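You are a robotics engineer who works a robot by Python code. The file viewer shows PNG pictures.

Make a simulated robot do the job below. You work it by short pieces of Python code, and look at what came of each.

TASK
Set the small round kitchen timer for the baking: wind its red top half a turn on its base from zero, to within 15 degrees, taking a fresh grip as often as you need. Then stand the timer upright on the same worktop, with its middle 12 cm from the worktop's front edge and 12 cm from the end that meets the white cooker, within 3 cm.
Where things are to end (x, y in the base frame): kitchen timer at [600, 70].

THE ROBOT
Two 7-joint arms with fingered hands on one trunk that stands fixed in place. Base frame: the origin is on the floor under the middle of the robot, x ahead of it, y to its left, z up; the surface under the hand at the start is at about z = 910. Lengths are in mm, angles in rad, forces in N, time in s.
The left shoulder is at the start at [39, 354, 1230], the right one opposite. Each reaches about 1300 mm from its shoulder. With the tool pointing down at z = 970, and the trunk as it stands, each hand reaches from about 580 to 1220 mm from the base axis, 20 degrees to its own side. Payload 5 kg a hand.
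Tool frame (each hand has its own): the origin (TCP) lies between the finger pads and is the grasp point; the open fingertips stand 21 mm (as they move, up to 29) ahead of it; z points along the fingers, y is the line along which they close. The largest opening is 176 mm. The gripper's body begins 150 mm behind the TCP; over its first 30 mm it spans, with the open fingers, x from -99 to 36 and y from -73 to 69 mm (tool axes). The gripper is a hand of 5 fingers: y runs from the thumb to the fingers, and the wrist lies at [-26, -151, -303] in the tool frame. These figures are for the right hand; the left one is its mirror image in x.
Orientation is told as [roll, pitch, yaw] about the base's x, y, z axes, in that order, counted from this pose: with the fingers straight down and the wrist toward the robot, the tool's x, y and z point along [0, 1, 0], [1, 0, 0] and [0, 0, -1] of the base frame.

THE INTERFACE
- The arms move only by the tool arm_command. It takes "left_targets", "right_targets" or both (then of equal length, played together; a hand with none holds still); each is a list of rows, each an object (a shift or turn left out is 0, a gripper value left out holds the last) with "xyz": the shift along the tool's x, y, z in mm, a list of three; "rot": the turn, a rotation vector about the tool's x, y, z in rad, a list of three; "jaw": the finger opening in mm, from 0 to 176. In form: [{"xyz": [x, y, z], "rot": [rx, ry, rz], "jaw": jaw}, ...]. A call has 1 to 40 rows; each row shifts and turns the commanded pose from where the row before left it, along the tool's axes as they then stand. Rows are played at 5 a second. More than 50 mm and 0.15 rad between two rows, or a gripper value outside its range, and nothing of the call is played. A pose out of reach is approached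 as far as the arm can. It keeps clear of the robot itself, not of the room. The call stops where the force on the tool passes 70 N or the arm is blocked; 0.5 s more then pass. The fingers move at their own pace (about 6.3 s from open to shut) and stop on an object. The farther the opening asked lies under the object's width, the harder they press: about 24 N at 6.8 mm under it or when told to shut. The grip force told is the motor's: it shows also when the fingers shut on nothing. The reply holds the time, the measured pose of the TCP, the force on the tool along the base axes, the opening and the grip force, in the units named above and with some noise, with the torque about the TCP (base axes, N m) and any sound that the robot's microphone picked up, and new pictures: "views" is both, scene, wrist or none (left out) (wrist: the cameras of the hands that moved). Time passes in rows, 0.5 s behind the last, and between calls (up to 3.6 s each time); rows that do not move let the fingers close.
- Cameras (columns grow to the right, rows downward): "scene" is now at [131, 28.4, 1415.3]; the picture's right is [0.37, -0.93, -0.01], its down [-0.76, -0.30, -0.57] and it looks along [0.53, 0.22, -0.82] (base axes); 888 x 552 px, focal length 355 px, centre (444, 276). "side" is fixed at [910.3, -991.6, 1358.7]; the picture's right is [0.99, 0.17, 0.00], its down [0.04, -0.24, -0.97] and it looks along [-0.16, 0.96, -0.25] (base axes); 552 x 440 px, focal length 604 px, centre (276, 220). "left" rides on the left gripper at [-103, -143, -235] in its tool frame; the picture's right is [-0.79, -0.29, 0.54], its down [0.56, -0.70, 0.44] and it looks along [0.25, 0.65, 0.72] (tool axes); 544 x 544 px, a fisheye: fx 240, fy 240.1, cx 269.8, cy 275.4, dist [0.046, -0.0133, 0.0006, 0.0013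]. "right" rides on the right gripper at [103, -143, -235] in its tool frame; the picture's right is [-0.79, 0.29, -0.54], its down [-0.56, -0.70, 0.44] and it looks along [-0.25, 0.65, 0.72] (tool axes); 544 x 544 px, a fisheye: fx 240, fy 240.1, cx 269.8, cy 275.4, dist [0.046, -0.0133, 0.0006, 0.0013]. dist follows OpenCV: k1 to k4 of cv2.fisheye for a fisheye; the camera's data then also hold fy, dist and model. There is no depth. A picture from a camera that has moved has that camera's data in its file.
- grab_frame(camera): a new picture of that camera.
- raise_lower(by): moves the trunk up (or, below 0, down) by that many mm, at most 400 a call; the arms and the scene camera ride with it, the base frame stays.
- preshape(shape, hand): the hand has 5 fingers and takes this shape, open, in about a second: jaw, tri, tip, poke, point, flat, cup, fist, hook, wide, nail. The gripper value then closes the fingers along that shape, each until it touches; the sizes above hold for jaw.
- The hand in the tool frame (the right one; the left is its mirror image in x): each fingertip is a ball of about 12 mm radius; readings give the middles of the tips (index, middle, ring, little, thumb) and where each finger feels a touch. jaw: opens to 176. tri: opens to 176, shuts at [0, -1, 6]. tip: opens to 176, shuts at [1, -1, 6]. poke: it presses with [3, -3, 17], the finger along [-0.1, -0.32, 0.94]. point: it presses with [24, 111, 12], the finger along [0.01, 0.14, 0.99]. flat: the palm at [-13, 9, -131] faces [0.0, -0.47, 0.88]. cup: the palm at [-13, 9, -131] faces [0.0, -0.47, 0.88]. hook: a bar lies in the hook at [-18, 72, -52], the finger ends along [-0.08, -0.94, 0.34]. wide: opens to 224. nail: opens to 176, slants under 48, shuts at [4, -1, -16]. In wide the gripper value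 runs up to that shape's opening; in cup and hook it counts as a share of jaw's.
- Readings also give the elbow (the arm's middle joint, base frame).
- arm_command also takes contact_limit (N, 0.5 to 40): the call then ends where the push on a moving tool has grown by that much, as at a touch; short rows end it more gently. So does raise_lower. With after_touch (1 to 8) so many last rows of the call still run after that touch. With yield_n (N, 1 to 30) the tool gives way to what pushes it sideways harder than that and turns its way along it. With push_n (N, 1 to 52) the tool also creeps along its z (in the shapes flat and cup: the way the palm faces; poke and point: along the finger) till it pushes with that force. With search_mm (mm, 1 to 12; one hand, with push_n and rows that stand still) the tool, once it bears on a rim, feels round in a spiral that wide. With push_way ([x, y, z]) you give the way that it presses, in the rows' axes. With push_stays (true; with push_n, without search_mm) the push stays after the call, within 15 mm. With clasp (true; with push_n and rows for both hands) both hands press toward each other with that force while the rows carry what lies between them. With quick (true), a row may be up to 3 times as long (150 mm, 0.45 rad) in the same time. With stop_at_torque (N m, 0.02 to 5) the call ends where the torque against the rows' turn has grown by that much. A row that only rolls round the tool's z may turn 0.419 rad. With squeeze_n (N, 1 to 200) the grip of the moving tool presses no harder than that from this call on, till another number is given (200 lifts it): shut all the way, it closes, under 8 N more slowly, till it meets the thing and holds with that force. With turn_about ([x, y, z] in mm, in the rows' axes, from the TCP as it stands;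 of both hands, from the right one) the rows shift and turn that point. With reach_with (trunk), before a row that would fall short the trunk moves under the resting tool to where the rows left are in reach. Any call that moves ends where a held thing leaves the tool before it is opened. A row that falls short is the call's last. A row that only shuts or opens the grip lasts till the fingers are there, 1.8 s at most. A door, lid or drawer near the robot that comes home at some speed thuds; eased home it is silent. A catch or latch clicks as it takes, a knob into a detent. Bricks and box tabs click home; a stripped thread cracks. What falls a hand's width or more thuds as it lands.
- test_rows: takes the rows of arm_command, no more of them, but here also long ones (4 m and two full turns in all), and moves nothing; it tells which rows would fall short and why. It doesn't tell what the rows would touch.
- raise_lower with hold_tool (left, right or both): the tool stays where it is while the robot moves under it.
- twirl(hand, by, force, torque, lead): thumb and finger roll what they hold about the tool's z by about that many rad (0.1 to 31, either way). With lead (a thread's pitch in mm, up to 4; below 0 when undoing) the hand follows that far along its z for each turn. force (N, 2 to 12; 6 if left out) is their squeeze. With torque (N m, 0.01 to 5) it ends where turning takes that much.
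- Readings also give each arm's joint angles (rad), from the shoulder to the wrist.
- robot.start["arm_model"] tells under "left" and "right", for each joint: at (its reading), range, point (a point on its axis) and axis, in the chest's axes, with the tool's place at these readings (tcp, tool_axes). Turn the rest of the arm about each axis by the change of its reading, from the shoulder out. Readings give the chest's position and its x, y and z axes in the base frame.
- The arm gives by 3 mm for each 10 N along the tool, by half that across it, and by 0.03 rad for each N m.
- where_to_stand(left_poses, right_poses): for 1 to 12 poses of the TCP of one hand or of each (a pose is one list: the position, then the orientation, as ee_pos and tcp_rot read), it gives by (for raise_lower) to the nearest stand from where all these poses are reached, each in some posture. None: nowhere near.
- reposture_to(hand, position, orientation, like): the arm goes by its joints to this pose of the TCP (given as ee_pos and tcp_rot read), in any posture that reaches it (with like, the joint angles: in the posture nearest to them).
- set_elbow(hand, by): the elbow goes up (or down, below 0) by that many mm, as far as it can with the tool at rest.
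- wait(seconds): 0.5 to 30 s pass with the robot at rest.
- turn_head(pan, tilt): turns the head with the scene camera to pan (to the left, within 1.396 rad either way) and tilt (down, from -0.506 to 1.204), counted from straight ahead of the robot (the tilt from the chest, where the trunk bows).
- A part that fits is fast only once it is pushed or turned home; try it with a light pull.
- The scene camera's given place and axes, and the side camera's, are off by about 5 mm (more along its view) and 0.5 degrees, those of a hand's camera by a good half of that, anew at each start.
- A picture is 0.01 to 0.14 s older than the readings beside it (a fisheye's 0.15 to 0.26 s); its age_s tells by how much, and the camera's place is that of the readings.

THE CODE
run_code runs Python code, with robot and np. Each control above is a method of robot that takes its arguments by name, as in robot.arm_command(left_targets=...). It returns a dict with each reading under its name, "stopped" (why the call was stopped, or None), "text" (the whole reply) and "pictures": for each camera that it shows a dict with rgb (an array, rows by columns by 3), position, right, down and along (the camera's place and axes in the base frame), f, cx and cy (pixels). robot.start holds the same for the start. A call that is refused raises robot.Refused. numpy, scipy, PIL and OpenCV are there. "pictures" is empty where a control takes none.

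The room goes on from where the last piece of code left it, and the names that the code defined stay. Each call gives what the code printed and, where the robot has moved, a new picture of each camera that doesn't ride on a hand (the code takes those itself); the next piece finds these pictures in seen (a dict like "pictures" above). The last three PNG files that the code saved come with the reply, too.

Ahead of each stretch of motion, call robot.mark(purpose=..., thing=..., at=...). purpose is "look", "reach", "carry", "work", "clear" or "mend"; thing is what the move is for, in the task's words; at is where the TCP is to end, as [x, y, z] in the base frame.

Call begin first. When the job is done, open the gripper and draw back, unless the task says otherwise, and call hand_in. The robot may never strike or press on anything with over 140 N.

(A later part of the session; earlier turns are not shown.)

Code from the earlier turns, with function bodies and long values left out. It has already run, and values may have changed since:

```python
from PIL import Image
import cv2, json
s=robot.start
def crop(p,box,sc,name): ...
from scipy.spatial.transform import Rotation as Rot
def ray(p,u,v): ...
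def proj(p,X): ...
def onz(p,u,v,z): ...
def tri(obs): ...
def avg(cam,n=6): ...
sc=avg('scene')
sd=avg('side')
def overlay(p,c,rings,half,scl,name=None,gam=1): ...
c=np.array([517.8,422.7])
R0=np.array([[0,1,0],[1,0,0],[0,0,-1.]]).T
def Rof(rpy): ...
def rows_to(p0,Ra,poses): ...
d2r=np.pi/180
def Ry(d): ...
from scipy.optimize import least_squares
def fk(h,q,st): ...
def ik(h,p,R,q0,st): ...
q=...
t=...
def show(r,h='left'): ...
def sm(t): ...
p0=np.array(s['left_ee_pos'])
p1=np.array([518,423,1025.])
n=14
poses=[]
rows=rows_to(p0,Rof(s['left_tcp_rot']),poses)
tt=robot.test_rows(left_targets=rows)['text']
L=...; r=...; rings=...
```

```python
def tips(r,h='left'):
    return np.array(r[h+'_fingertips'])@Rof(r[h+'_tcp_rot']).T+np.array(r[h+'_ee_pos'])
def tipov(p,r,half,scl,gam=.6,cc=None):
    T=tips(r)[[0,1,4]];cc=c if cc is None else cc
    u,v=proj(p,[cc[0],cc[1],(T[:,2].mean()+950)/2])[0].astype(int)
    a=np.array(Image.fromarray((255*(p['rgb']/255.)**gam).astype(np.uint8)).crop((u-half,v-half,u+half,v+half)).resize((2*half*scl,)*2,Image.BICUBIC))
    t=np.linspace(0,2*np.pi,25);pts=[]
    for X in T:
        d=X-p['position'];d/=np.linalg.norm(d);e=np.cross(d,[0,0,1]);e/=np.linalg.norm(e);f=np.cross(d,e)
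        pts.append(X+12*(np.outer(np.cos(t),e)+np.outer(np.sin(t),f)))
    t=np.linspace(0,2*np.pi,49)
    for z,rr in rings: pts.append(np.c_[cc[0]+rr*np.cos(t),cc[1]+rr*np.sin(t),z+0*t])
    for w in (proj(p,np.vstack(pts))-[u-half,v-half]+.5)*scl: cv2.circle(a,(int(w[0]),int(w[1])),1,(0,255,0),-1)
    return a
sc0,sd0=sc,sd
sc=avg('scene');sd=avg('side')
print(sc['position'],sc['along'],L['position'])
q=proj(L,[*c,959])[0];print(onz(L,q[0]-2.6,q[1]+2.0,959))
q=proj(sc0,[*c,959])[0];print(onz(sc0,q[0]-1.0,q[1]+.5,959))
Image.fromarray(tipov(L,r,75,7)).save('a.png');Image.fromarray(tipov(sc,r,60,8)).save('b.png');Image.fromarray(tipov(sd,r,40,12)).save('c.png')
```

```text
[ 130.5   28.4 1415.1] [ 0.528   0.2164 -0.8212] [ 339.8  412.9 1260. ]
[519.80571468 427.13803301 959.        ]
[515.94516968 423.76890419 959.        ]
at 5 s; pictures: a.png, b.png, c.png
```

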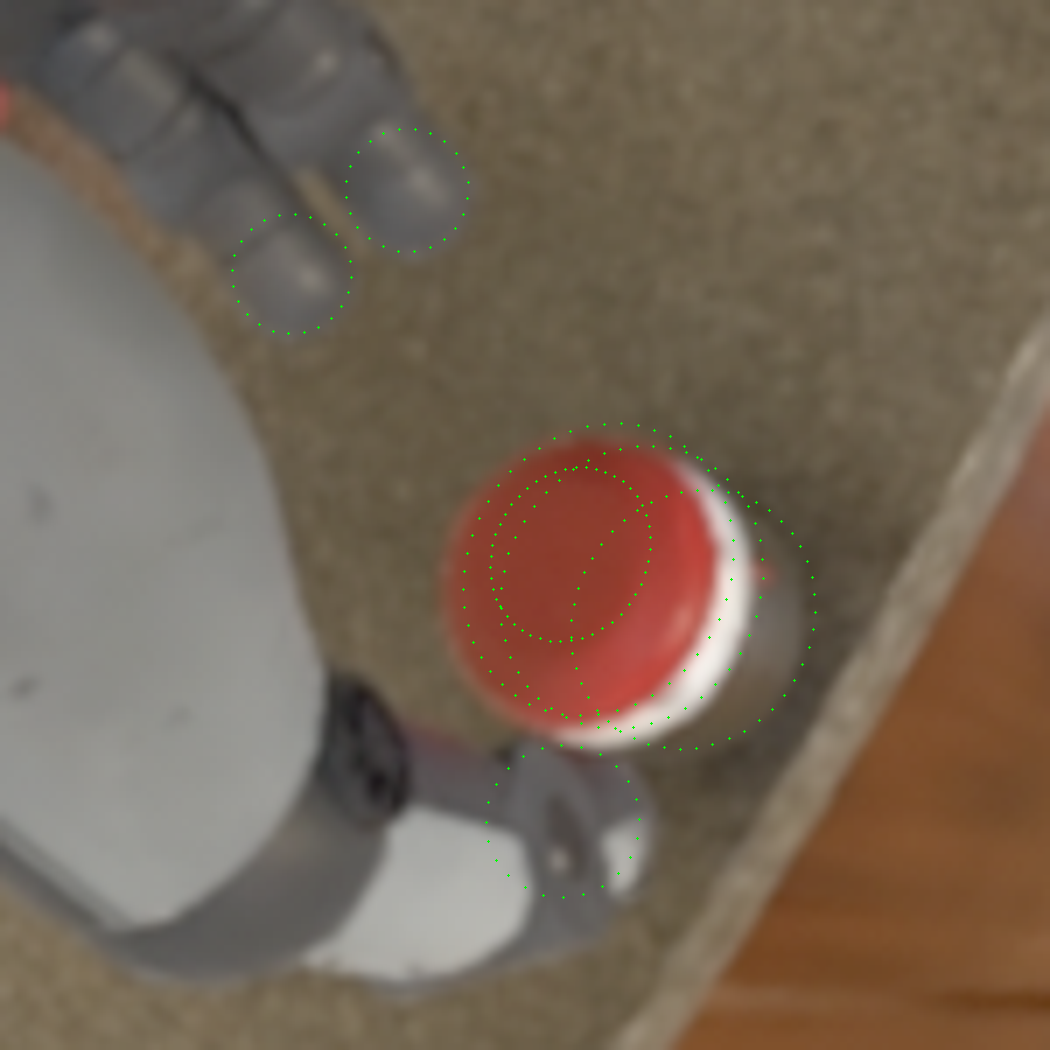

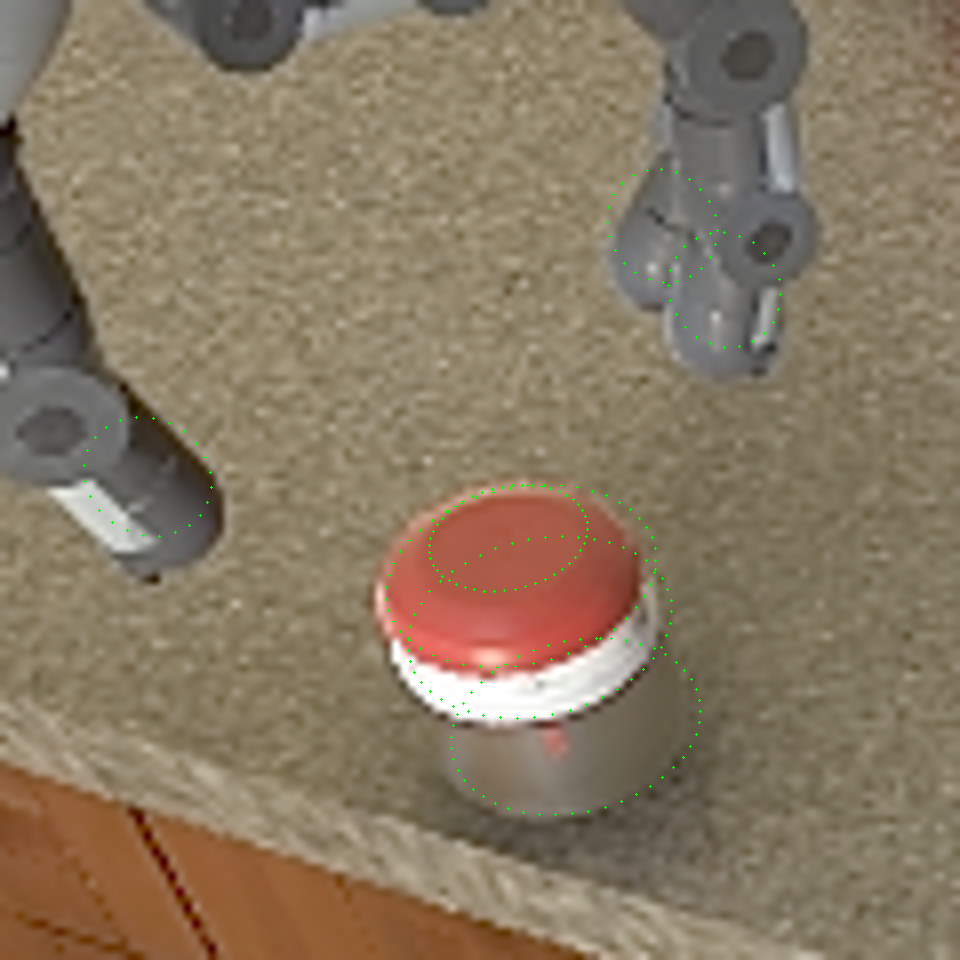

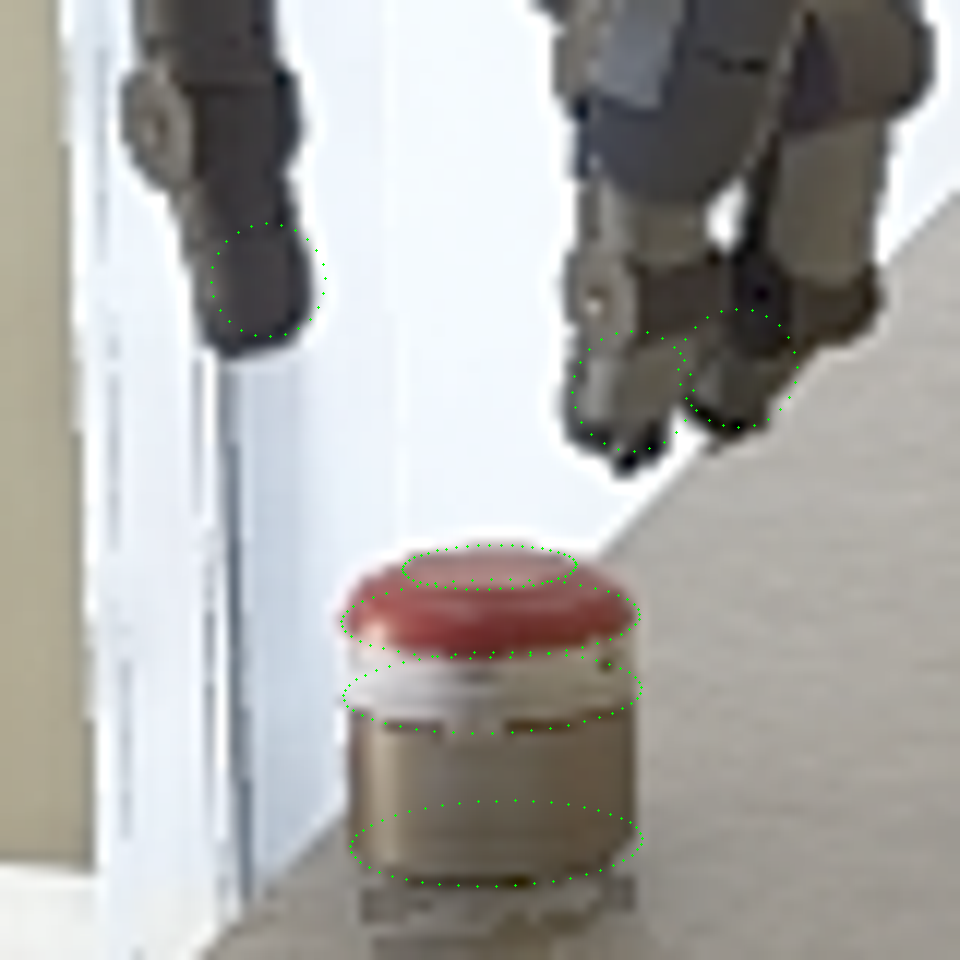

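```python
c=np.array([519.8,427.2]);rings=[(910,30),(944,30.5),(959,30.5),(970,18)]
def move(r,p1,R1,n,jaw=None,h='left',**kw):
    p0=np.array(r[h+'_ee_pos']);Ra=Rof(r[h+'_tcp_rot']);rv=Rot.from_matrix(Ra.T@R1).as_rotvec()
    poses=[(p0+(np.array(p1)-p0)*sm(i/n),Ra@Rot.from_rotvec(rv*sm(i/n)).as_matrix(),None if jaw is None else r[h+'_width']+(jaw-r[h+'_width'])*i/n) for i in range(1,n+1)]
    return robot.arm_command(**{h+'_targets':rows_to(p0,Ra,poses)},**kw)
r=move(r,[*c,961.5],Ry(-32),6,jaw=76);show(r)
L=avg('left');sc=avg('scene');sd=avg('side')
Image.fromarray(tipov(L,r,60,8)).save('a.png');Image.fromarray(tipov(sc,r,40,12)).save('b.png');Image.fromarray(tipov(sd,r,30,16)).save('c.png')
```

```text
t 6.7 stopped None
  left_ee_pos [521.2, 427.7, 959.3]
  left_tcp_rot [-0.001, 0.004, -0.557]
  left_contact_force [-0.9, -0.4, -1.3]
  left_wrist_torque [0.03, -0.03, 0.03]
  left_width 75.3
  left_grip_force 0.1
  left_shape tri
  left_fingertips [[-14.2, 50.5, 6.9], [15.4, 49.7, 5.6], [43.4, -13.3, -97.5], [63.6, -14.5, -108.4], [-0.5, -50.7, 4.8]]
  left_joint angles [0.176, 1.246, 0.166, 2.457, 1.367, -1.365, 0.295]
  left_elbow [89.5, 827.6, 1082.6]
  left joints allow a turn about the tool's z of [3.665, -0.175]
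at 7 s; pictures: scene, side, a.png, b.png, c.png
```

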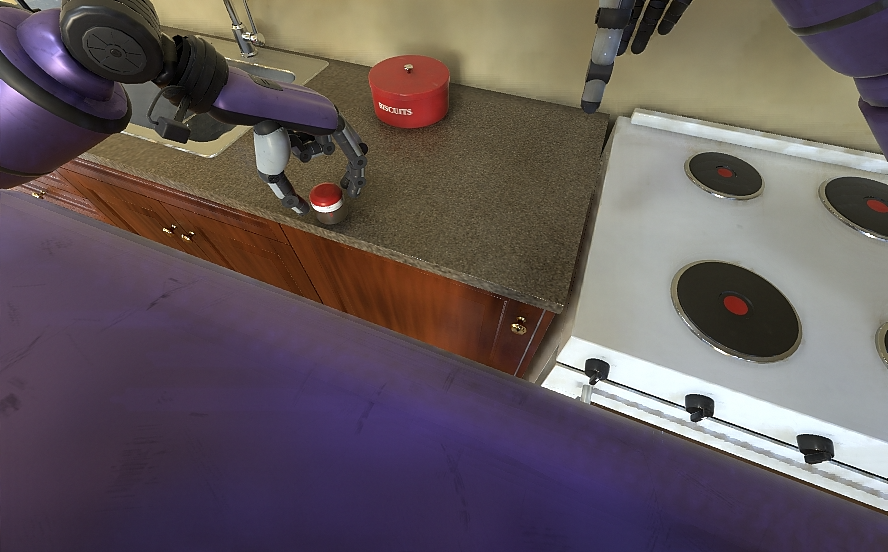

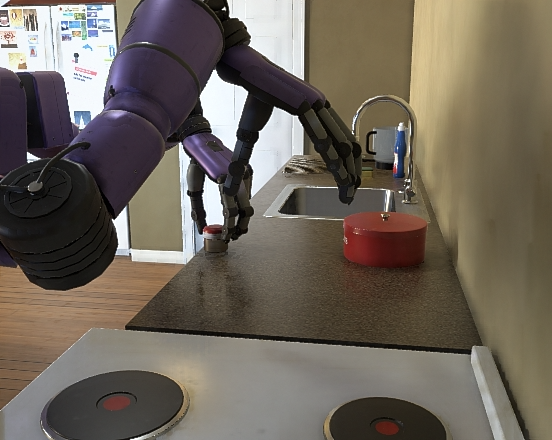

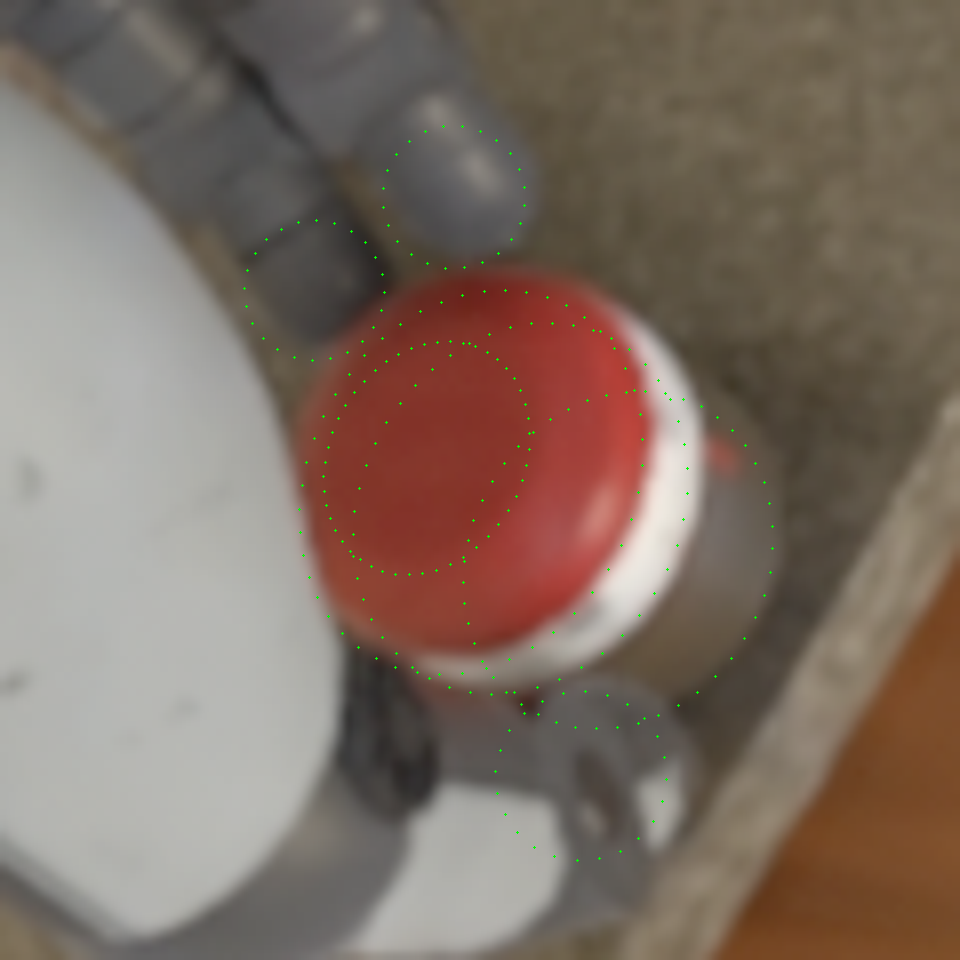

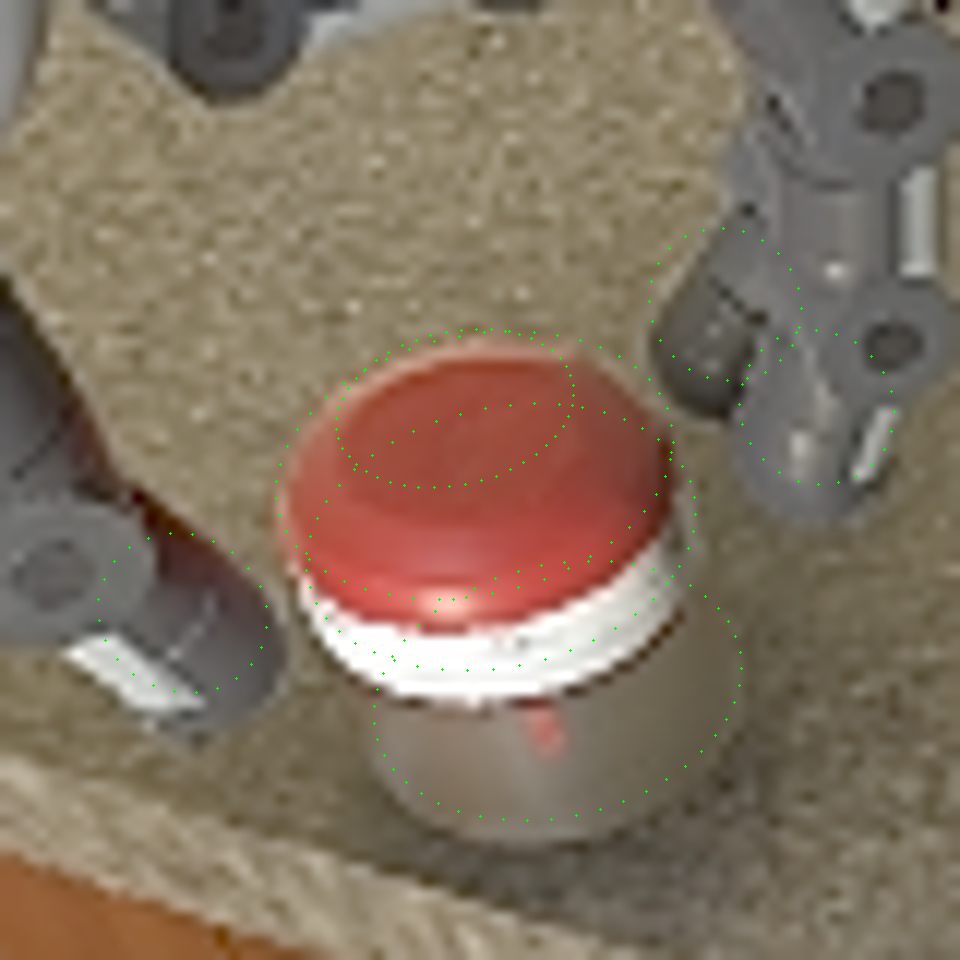

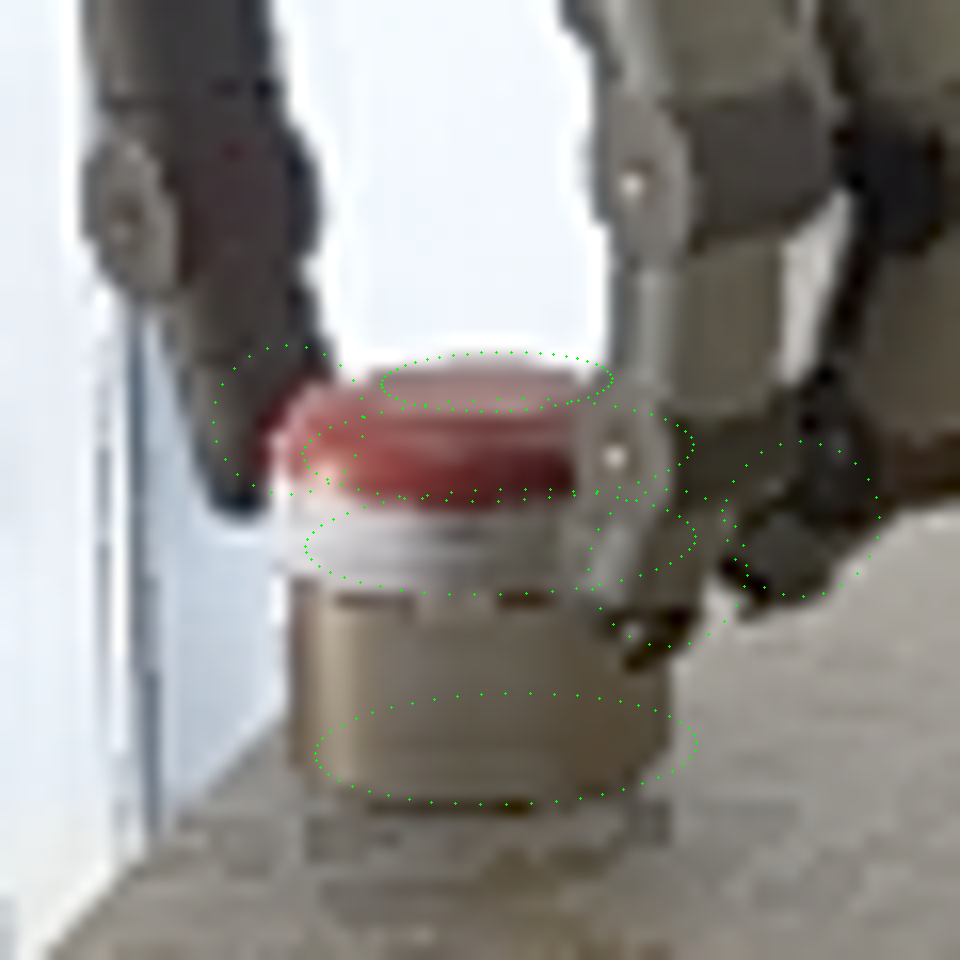

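```python
r=robot.arm_command(left_targets=[{'xyz':[0,0,-2.2],'jaw':70},{'jaw':45},{},{},{}]);show(r)
def look(r):
    global L,sc,sd
    L=avg('left');sc=avg('scene');sd=avg('side')
    out=[]
    for p,half,scl in ((L,50,7),(sc,35,10),(sd,25,14)):
        u,v=proj(p,[c[0],c[1],945])[0].astype(int)
        out.append(np.array(Image.fromarray(p['rgb']).crop((u-half,v-half,u+half,v+half)).resize((700,700),Image.BICUBIC)))
    Image.fromarray(np.hstack(out)).save('a.png')
look(r);Lg,scg,sdg,rg=L,sc,sd,r
```

```text
t 8.6 stopped None
  left_ee_pos [519.4, 427.6, 961.6]
  left_tcp_rot [-0.001, 0.003, -0.557]
  left_contact_force [0.6, 0.4, -0.3]
  left_mean force [0.08, 0.13, -0.16]
  left_wrist_torque [0.0, 0.0, -0.01]
  left_width 55.3
  left_grip_force 24.1
  left_shape tri
  left_fingertips [[-16.2, 40.0, 7.4], [15.7, 39.4, 5.7], [43.8, -10.6, -112.3], [63.8, -11.0, -122.0], [0.4, -38.3, 5.0]]
  left_touch [[-11.7, 32.0, 7.1], [11.2, 30.0, 5.8], None, None, [-2.1, -29.5, 4.7]]
  left_joint angles [0.182, 1.248, 0.166, 2.457, 1.37, -1.367, 0.297]
  left_elbow [91.0, 829.7, 1081.1]
  left joints allow a turn about the tool's z of [3.665, -0.175]
at 9 s; pictures: scene, side
```

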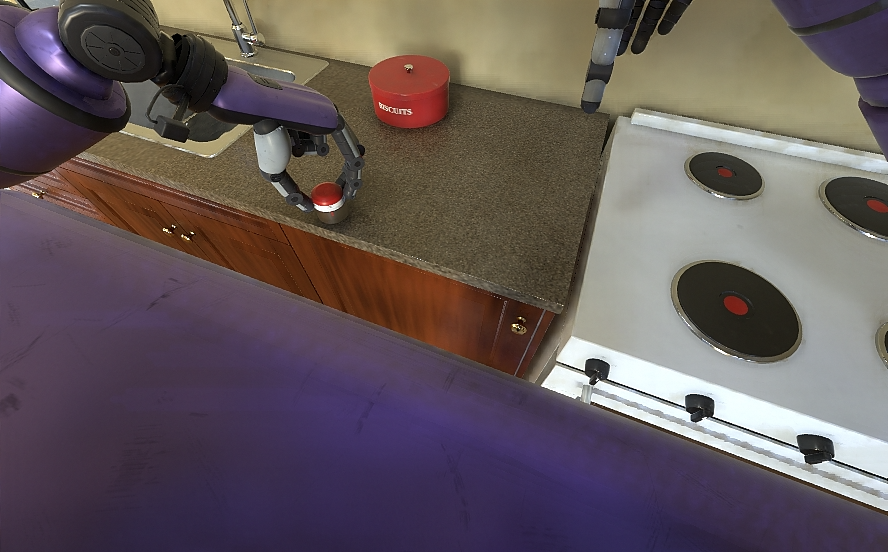

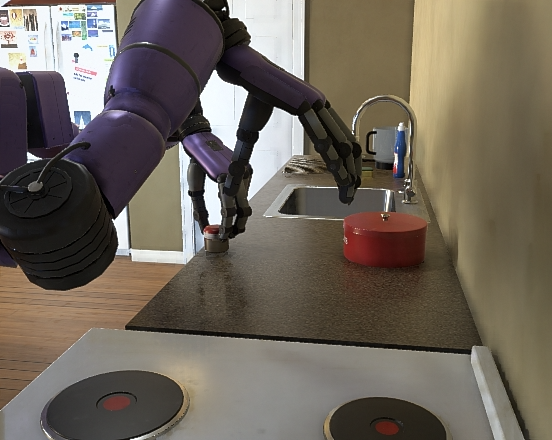

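View /workdir/runs/start0/a.png

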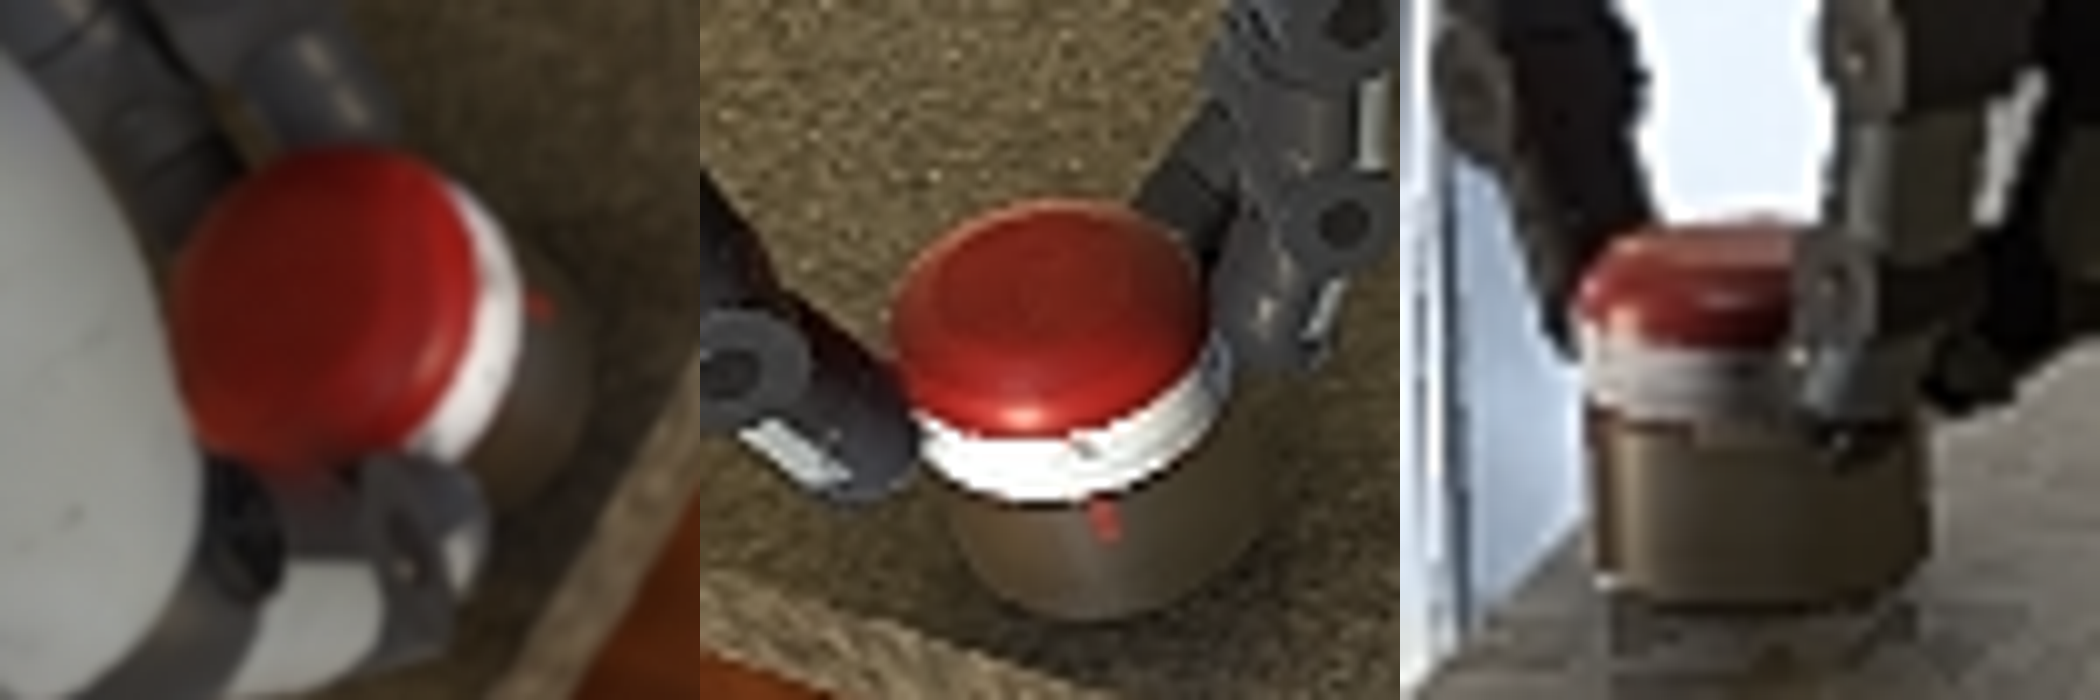

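```python
def look(r,z=945,cc=None):
    global L,sc,sd
    cc=c if cc is None else cc
    L=avg('left');sc=avg('scene');sd=avg('side')
    out=[]
    for p,half in ((L,50),(sc,35),(sd,25)):
        u,v=proj(p,[cc[0],cc[1],z])[0].astype(int)
        out.append(np.array(Image.fromarray(p['rgb']).crop((u-half,v-half,u+half,v+half)).resize((600,600),Image.BICUBIC)))
    Image.fromarray(np.hstack(out)).save('a.png')
robot.mark(purpose='work',thing="kitchen timer's red top",at=[520,427,960])
ta=[-0.5,2.1,0]
r=robot.arm_command(left_targets=[{},{},{}]+[{'rot':[0,0,a]} for a in (.04,.08,.1,.1,.1,.08)],push_n=14,push_stays=True,turn_about=ta,stop_at_torque=0.4);show(r);look(r)
```

```text
t 10.8 stopped None
  left_ee_pos [520.7, 429.1, 961.6]
  left_tcp_rot [0.005, -0.002, -1.066]
  left_contact_force [0.8, 0.3, 14.1]
  left_still pressing with 14
  left_wrist_torque [-0.01, 0.0, 0.05]
  left_width 56.0
  left_grip_force 24.2
  left_shape tri
  left_fingertips [[-16.2, 40.0, 7.4], [15.7, 39.4, 5.7], [43.6, -7.6, -115.1], [65.4, -8.9, -124.0], [-0.4, -38.8, 4.3]]
  left_touch [[-10.4, 32.0, 7.1], [11.3, 30.2, 7.0], None, None, [-1.7, -28.9, 4.1]]
  left_joint angles [0.326, 1.227, 0.033, 2.279, 1.689, -1.381, -0.316]
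  left_elbow [116.2, 826.3, 1077.9]
  left joints allow a turn about the tool's z of [3.142, -0.698]
at 11 s; pictures: scene, side, a.png
```

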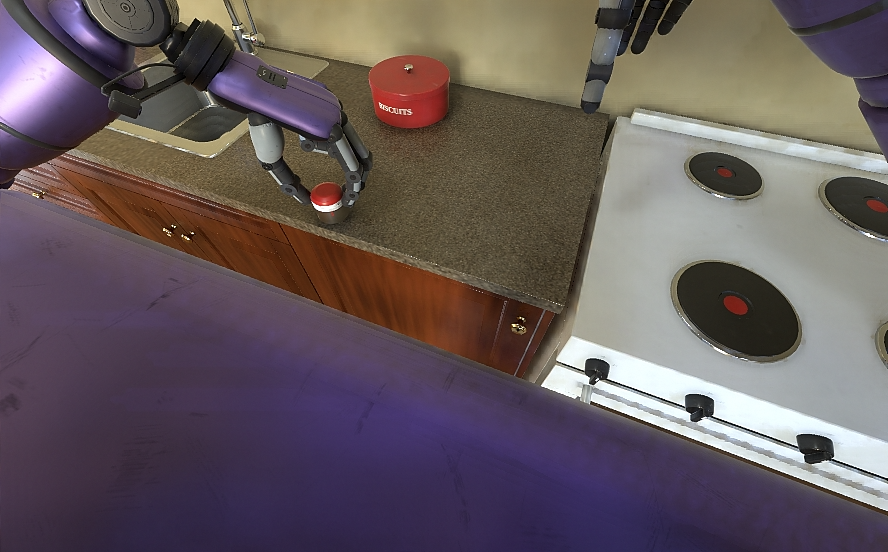

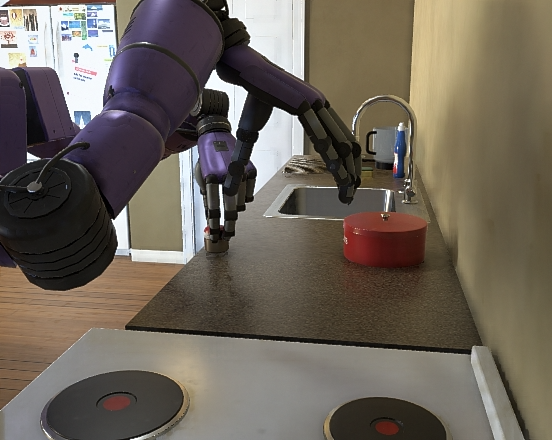

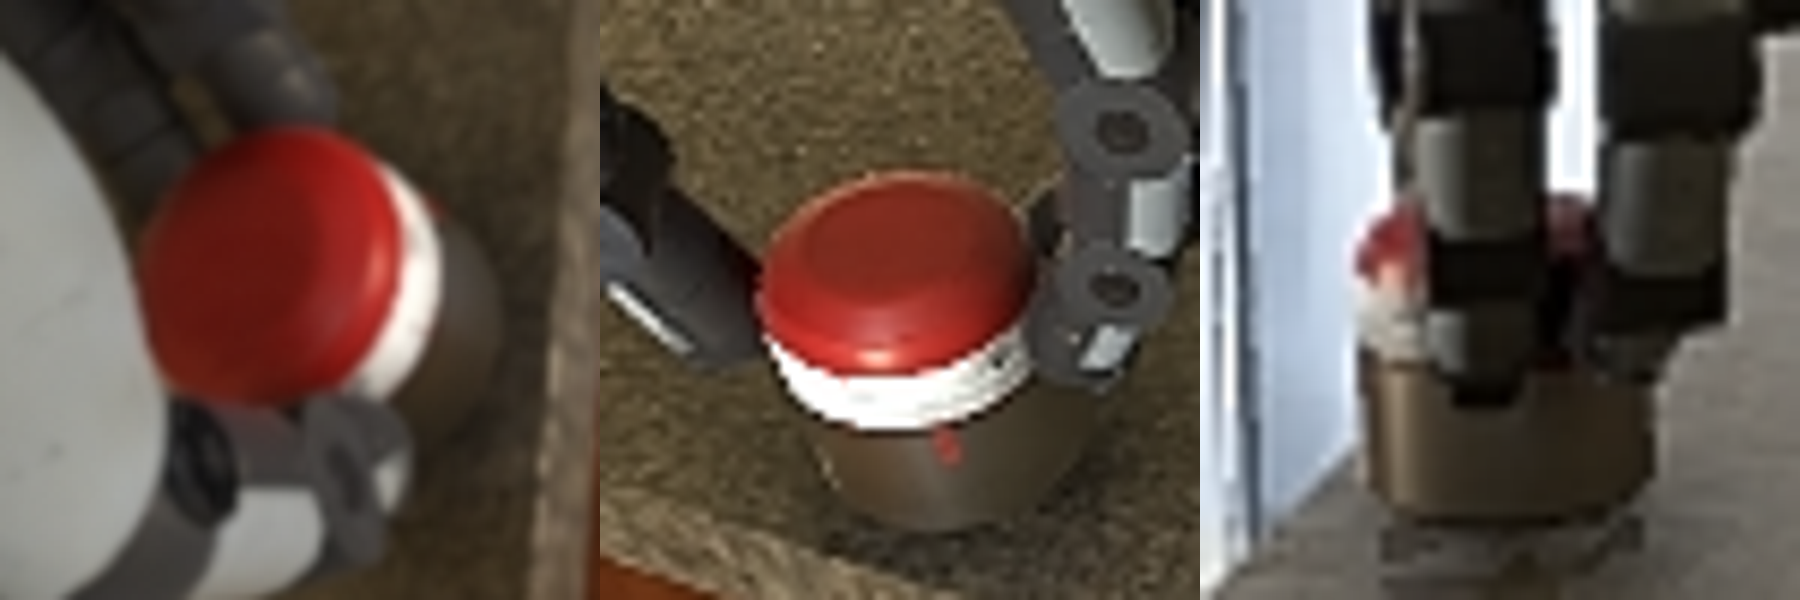

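```python
rem=np.pi-(1.066-0.557)+0.03
w=np.r_[.35,.7,np.ones(20),.7,.35];w=w/w.sum()*rem
rows=[{'rot':[0,0,float(a)]} for a in w]
tt=robot.test_rows(left_targets=rows)['text'];print(tt,w.max())
if tt.startswith('every'):
    r=robot.arm_command(left_targets=rows,push_n=16,push_stays=True,turn_about=ta,stop_at_torque=0.4);show(r);look(r)
```

```text
every row is in reach
left fingertips at the last pose, as now bent (base frame): [[496.0, 464.0, 947.0], [479.0, 436.0, 948.0], [503.0, 387.0, 1070.0], [493.0, 369.0, 1079.0], [553.0, 407.0, 950.0]] 0.12047930559229833
t 16.1 stopped None
  left_ee_pos [522.2, 424.6, 959.9]
  left_tcp_rot [0.007, 0.001, 2.56]
  left_contact_force [-1.3, -5.1, 13.3]
  left_still pressing with 16
  left_wrist_torque [0.14, 0.03, -0.03]
  left_width 56.3
  left_grip_force 24.4
  left_shape tri
  left_fingertips [[-15.5, 40.3, 6.2], [15.7, 39.4, 5.7], [43.6, -7.6, -115.1], [65.4, -8.9, -124.0], [0.9, -39.0, 4.3]]
  left_touch [[-10.2, 30.8, 6.4], [12.0, 30.2, 5.5], None, None, [-1.0, -29.5, 3.8]]
  left_joint angles [1.887, 0.88, -1.778, 2.004, 2.037, -2.03, -2.553]
  left_elbow [375.8, 715.8, 1307.2]
  left joints allow a turn about the tool's z of [0.524, -3.491]
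at 16 s; pictures: scene, side, a.png
```

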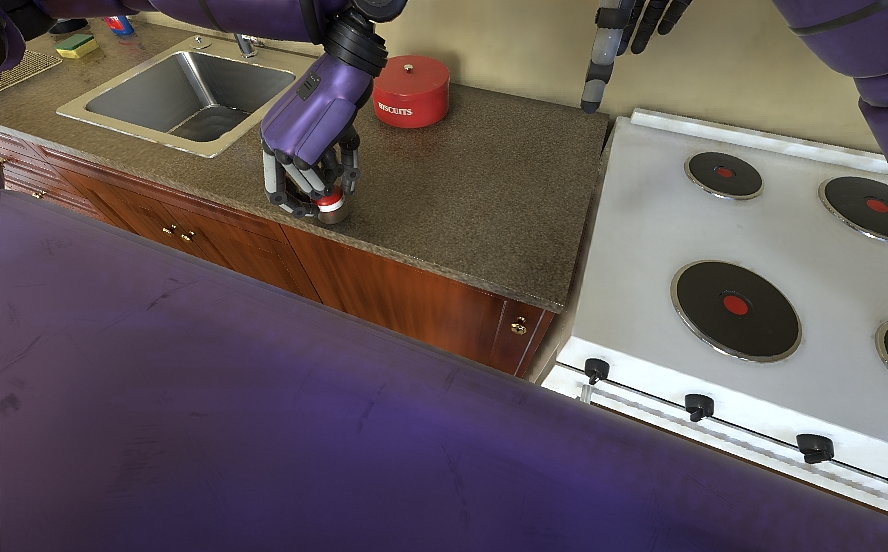

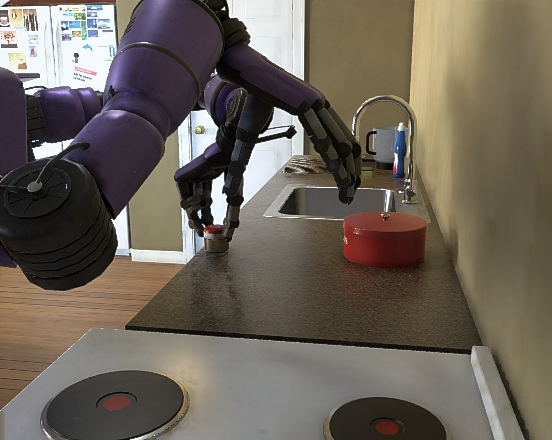

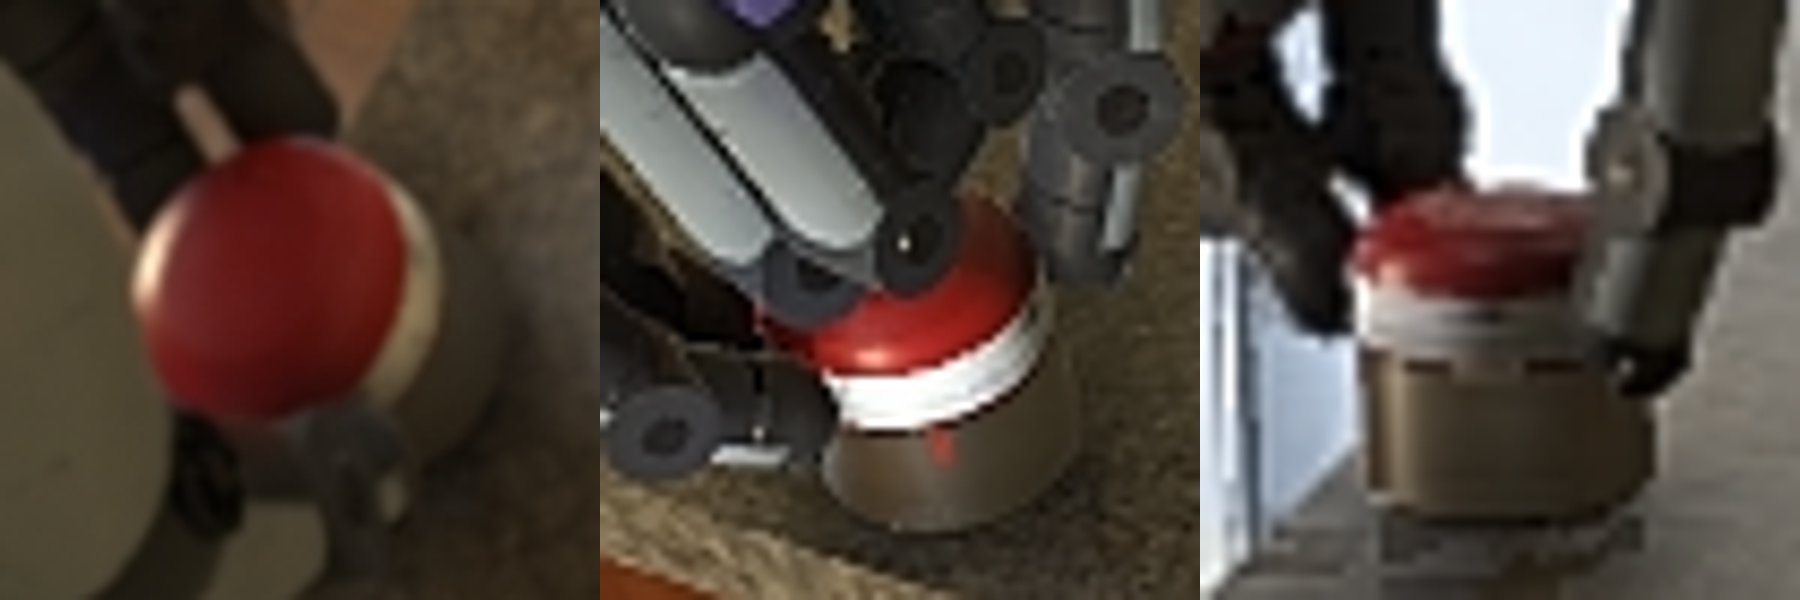

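```python
def unwrap(p,cc,a0,a1,dz=0,gam=1,rad=30.7):
    A,Z=np.meshgrid(np.arange(a0,a1,.2)*d2r,np.arange(966,925,-.25)+dz)
    q=proj(p,np.c_[cc[0]+rad*np.cos(A.ravel()),cc[1]+rad*np.sin(A.ravel()),Z.ravel()]).astype(np.float32)
    a=cv2.remap(p['rgb'],q[:,0].reshape(A.shape),q[:,1].reshape(A.shape),cv2.INTER_CUBIC)
    a=(255*(a/255.)**gam).astype(np.uint8)
    for d in range(a0,a1,10):
        x=int((d-a0)*5);cv2.line(a,(x,0),(x,8),(0,255,0),1);cv2.putText(a,str(d),(x+2,18),0,.35,(0,255,0))
    return a
cs=[516,423.8];cd=[517.3,423]
A=np.vstack([unwrap(sc0,cs,140,310,gam=1.5),unwrap(scg,[517,423.3],140,310,gam=1.5),unwrap(sc,[517,423],140,310,gam=1.5)])
B=np.vstack([unwrap(sd0,cd,200,370),unwrap(sdg,[518.3,423],200,370),unwrap(sd,[518.3,423],200,370)])
Image.fromarray(np.hstack([A,B])).save('b.png')
def ctr(r): return (np.array(r['left_ee_pos'])+Rof(r['left_tcp_rot'])@np.array([-1.5,2.5,0]))[:2]
Image.fromarray(np.vstack([unwrap(Lg,ctr(rg),110,280),unwrap(L,ctr(r),-70,100,gam=.6)])).save('c.png')
```

```text
at 16 s; pictures: b.png, c.png
```

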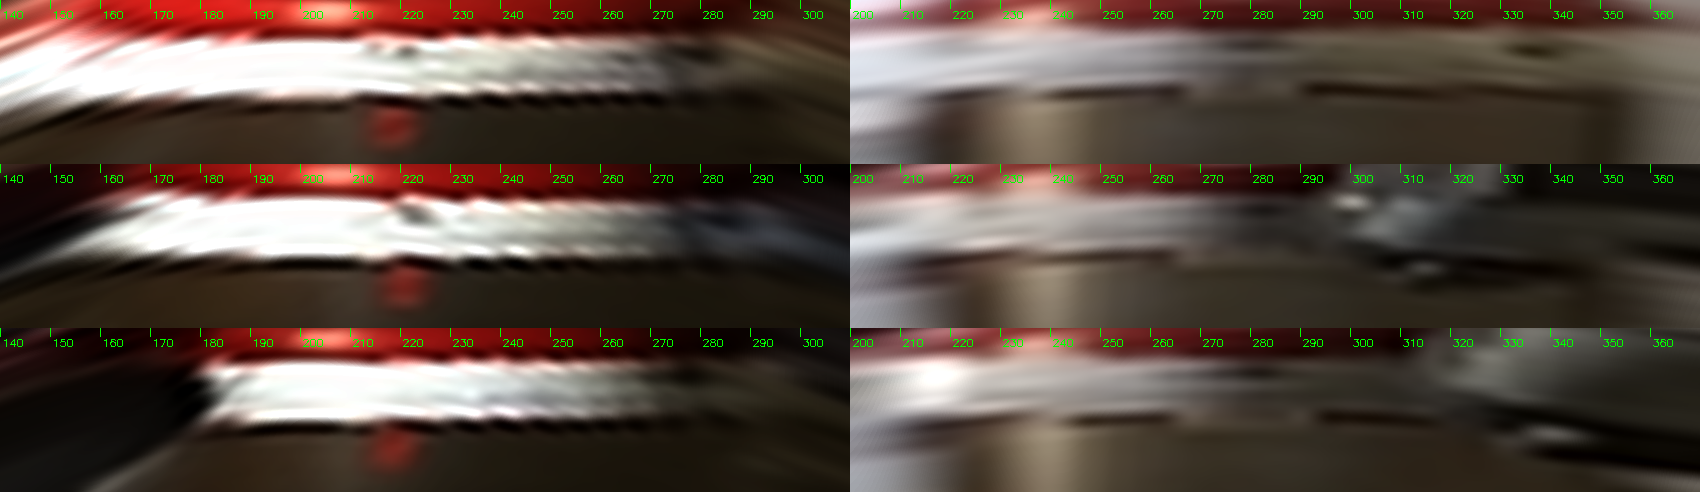

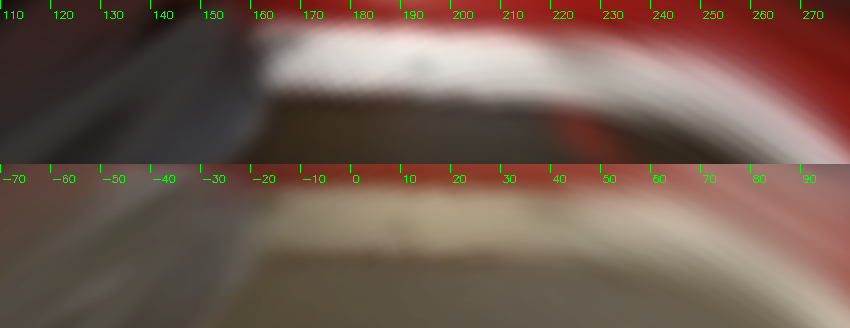

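```python
pr=np.array(r['right_ee_pos']);Rr_=Rof(r['right_tcp_rot']);print(pr)
back=[]
for u,v in [(250,40),(285,67),(320,92),(348,122),(363,152),(360,185)]:
    d=ray(sd0,u,v);X=sd0['position']+d*(0-sd0['position'][1])/d[1];back.append(Rr_.T@(X-pr));print(back[-1].round())
back=np.array(back);bb=np.vstack([np.linspace(back[i],back[i+1],6) for i in range(5)])
hand=np.vstack([np.c_[np.full(len(bb),x),bb[:,1:]] for x in np.linspace(-35,95,8)])
th=tips(r,'right')[4];print(th)
for ye in (-60,-90,-120,-150):
    print(ye,[round(np.linalg.norm(hand@Ry(ye).T+[600,70,z]-th,axis=1).min()-12) for z in (961,990,1020)])
```

```text
[ 763.8   13.6 1155.2]
[ -14.  -63. -243.]
[ -14.   -6. -201.]
[ -14.   51. -162.]
[ -14.   97. -114.]
[-14. 123. -66.]
[-14. 120. -12.]
[ 663.00450459   13.19510447 1150.99950412]
-60 [29, 10, -6]
-90 [15, -4, 6]
-120 [-4, 8, 33]
-150 [9, 33, 57]
at 16 s; pictures: none, as the robot has not moved
```

```python
p0=np.array(r['left_ee_pos']);y0=r['left_tcp_rot'][2]/d2r-360;y1=-160
goal=np.array([600,70,0.])-Ry(y1)@np.array(ta);goal[2]=974
n=20;poses=[];rp=[]
for i in range(1,n+1):
    t=i/n;u=sm(np.clip((t-.12)/.8,0,1))
    p=p0+(goal-p0)*u
    p[2]=p0[2]+50*sm(min(1,t/.3))+(goal[2]-p0[2]-50)*sm(np.clip((t-.65)/.35,0,1))
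    poses.append((p,Ry(y0+(y1-y0)*u)))
    rp.append((pr+np.array([0,-200,10])*sm(min(1,t/.55)),Rr_))
lr=rows_to(p0,Ry(y0),poses);rr=rows_to(pr,Rr_,rp)
tt=robot.test_rows(left_targets=lr,right_targets=rr)['text'];print(tt)
if tt.startswith('every'):
    robot.mark(purpose='carry',thing='kitchen timer',at=[float(goal[0]),float(goal[1]),961])
    r=robot.arm_command(left_targets=lr,right_targets=rr);show(r);c=np.array([600,70.]);look(r,z=950)
```

```text
every row is in reach
left fingertips at the last pose, as now bent (base frame): [[560.0, 72.0, 963.0], [572.0, 42.0, 963.0], [626.0, 32.0, 1084.0], [634.0, 13.0, 1093.0], [640.0, 83.0, 965.0]]
right fingertips at the last pose, as now bent (base frame): [[863.0, -175.0, 1161.0], [862.0, -205.0, 1160.0], [863.0, -234.0, 1167.0], [860.0, -261.0, 1199.0], [662.0, -186.0, 1163.0]]
t 21.4 stopped None
  left_ee_pos [601.3, 71.0, 969.5]
  left_tcp_rot [-0.001, -0.004, -2.792]
  left_contact_force [-0.1, -0.2, -2.2]
  left_wrist_torque [-0.01, -0.06, 0.01]
  left_width 55.9
  left_grip_force 24.1
  left_shape tri
  left_fingertips [[-16.1, 39.5, 7.0], [15.7, 39.4, 5.7], [43.6, -7.6, -115.1], [65.4, -8.9, -124.0], [0.9, -39.0, 4.3]]
  left_touch [[-11.2, 30.5, 7.8], [10.6, 29.9, 6.8], None, None, [-0.9, -28.7, 4.2]]
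  left_joint angles [1.939, 0.347, -1.88, 1.531, 2.494, -1.478, -1.772]
  left_elbow [502.0, 489.7, 1360.2]
  left joints allow a turn about the tool's z of [1.571, -1.571]
at 21 s; pictures: scene, side, a.png
```

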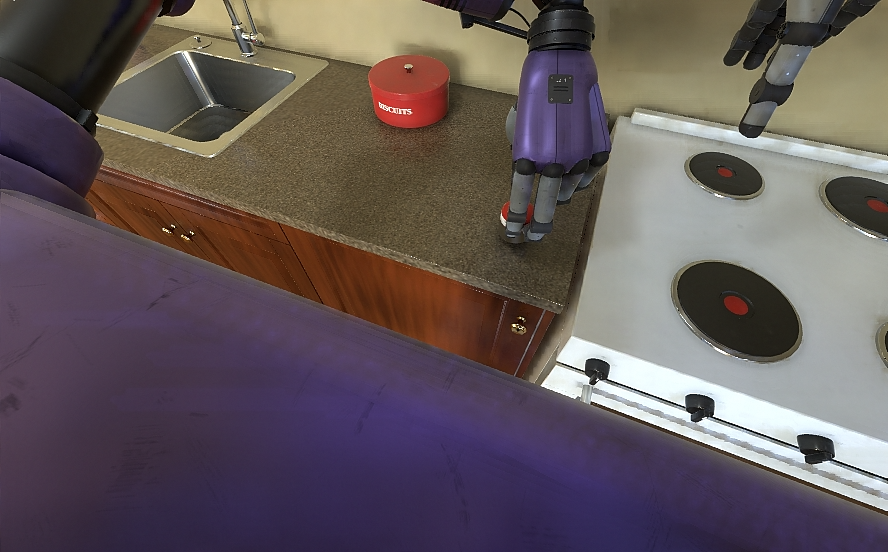

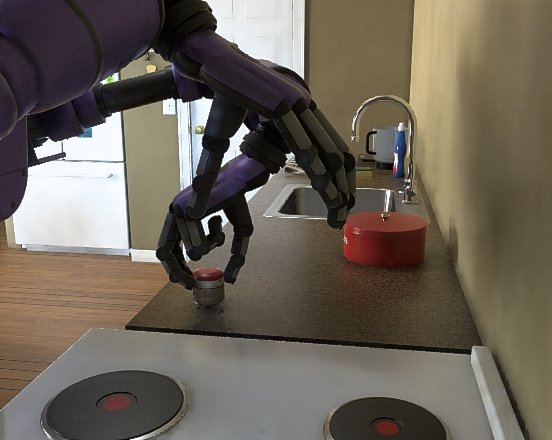

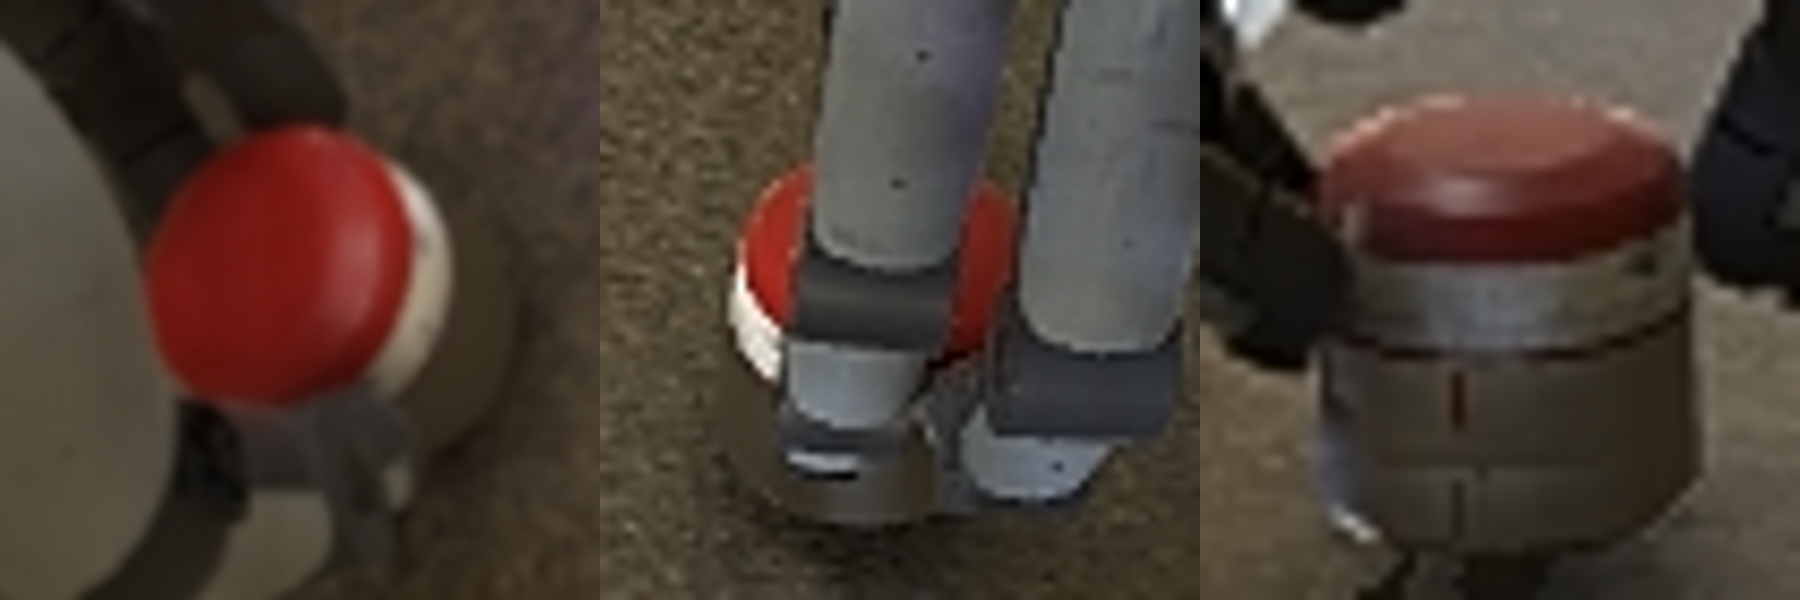

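```python
r=robot.arm_command(left_targets=[{'xyz':[0,0,d]} for d in (3,2.5,1.5,1,1,1,1,1,1)],contact_limit=3);show(r);look(r)
Image.fromarray(np.vstack([unwrap(sd,[598,70],200,370),unwrap(L,ctr(r),-10,160)])).save('b.png')
```

```text
t 23.4 stopped stopped in row 8 (left hand): the force on the tool changed by as much as was asked; the commanded pose now lies on the row's line, as far along as the tool got
  left_ee_pos [601.7, 71.2, 961.3]
  left_tcp_rot [0.001, -0.004, -2.792]
  left_contact_force [0.5, -1.2, 0.3]
  left_wrist_torque [0.0, -0.04, 0.03]
  left_width 53.0
  left_grip_force 23.6
  left_shape tri
  left_fingertips [[-16.1, 39.5, 7.0], [15.7, 39.4, 5.7], [43.6, -7.6, -115.1], [65.4, -8.9, -124.0], [2.6, -38.3, 4.9]]
  left_touch [[-10.7, 30.9, 7.2], [11.0, 30.2, 5.8], None, None, [0.5, -29.5, 4.1]]
  left_joint angles [1.929, 0.347, -1.878, 1.531, 2.484, -1.475, -1.773]
  left_elbow [507.2, 491.2, 1352.6]
  left joints allow a turn about the tool's z of [1.571, -1.571]
  stopped in row 8 (left hand) the force on the tool changed by as much as was asked; the commanded pose now lies on the row's line, as far along as the tool got
at 23 s; pictures: scene, side, a.png, b.png
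```

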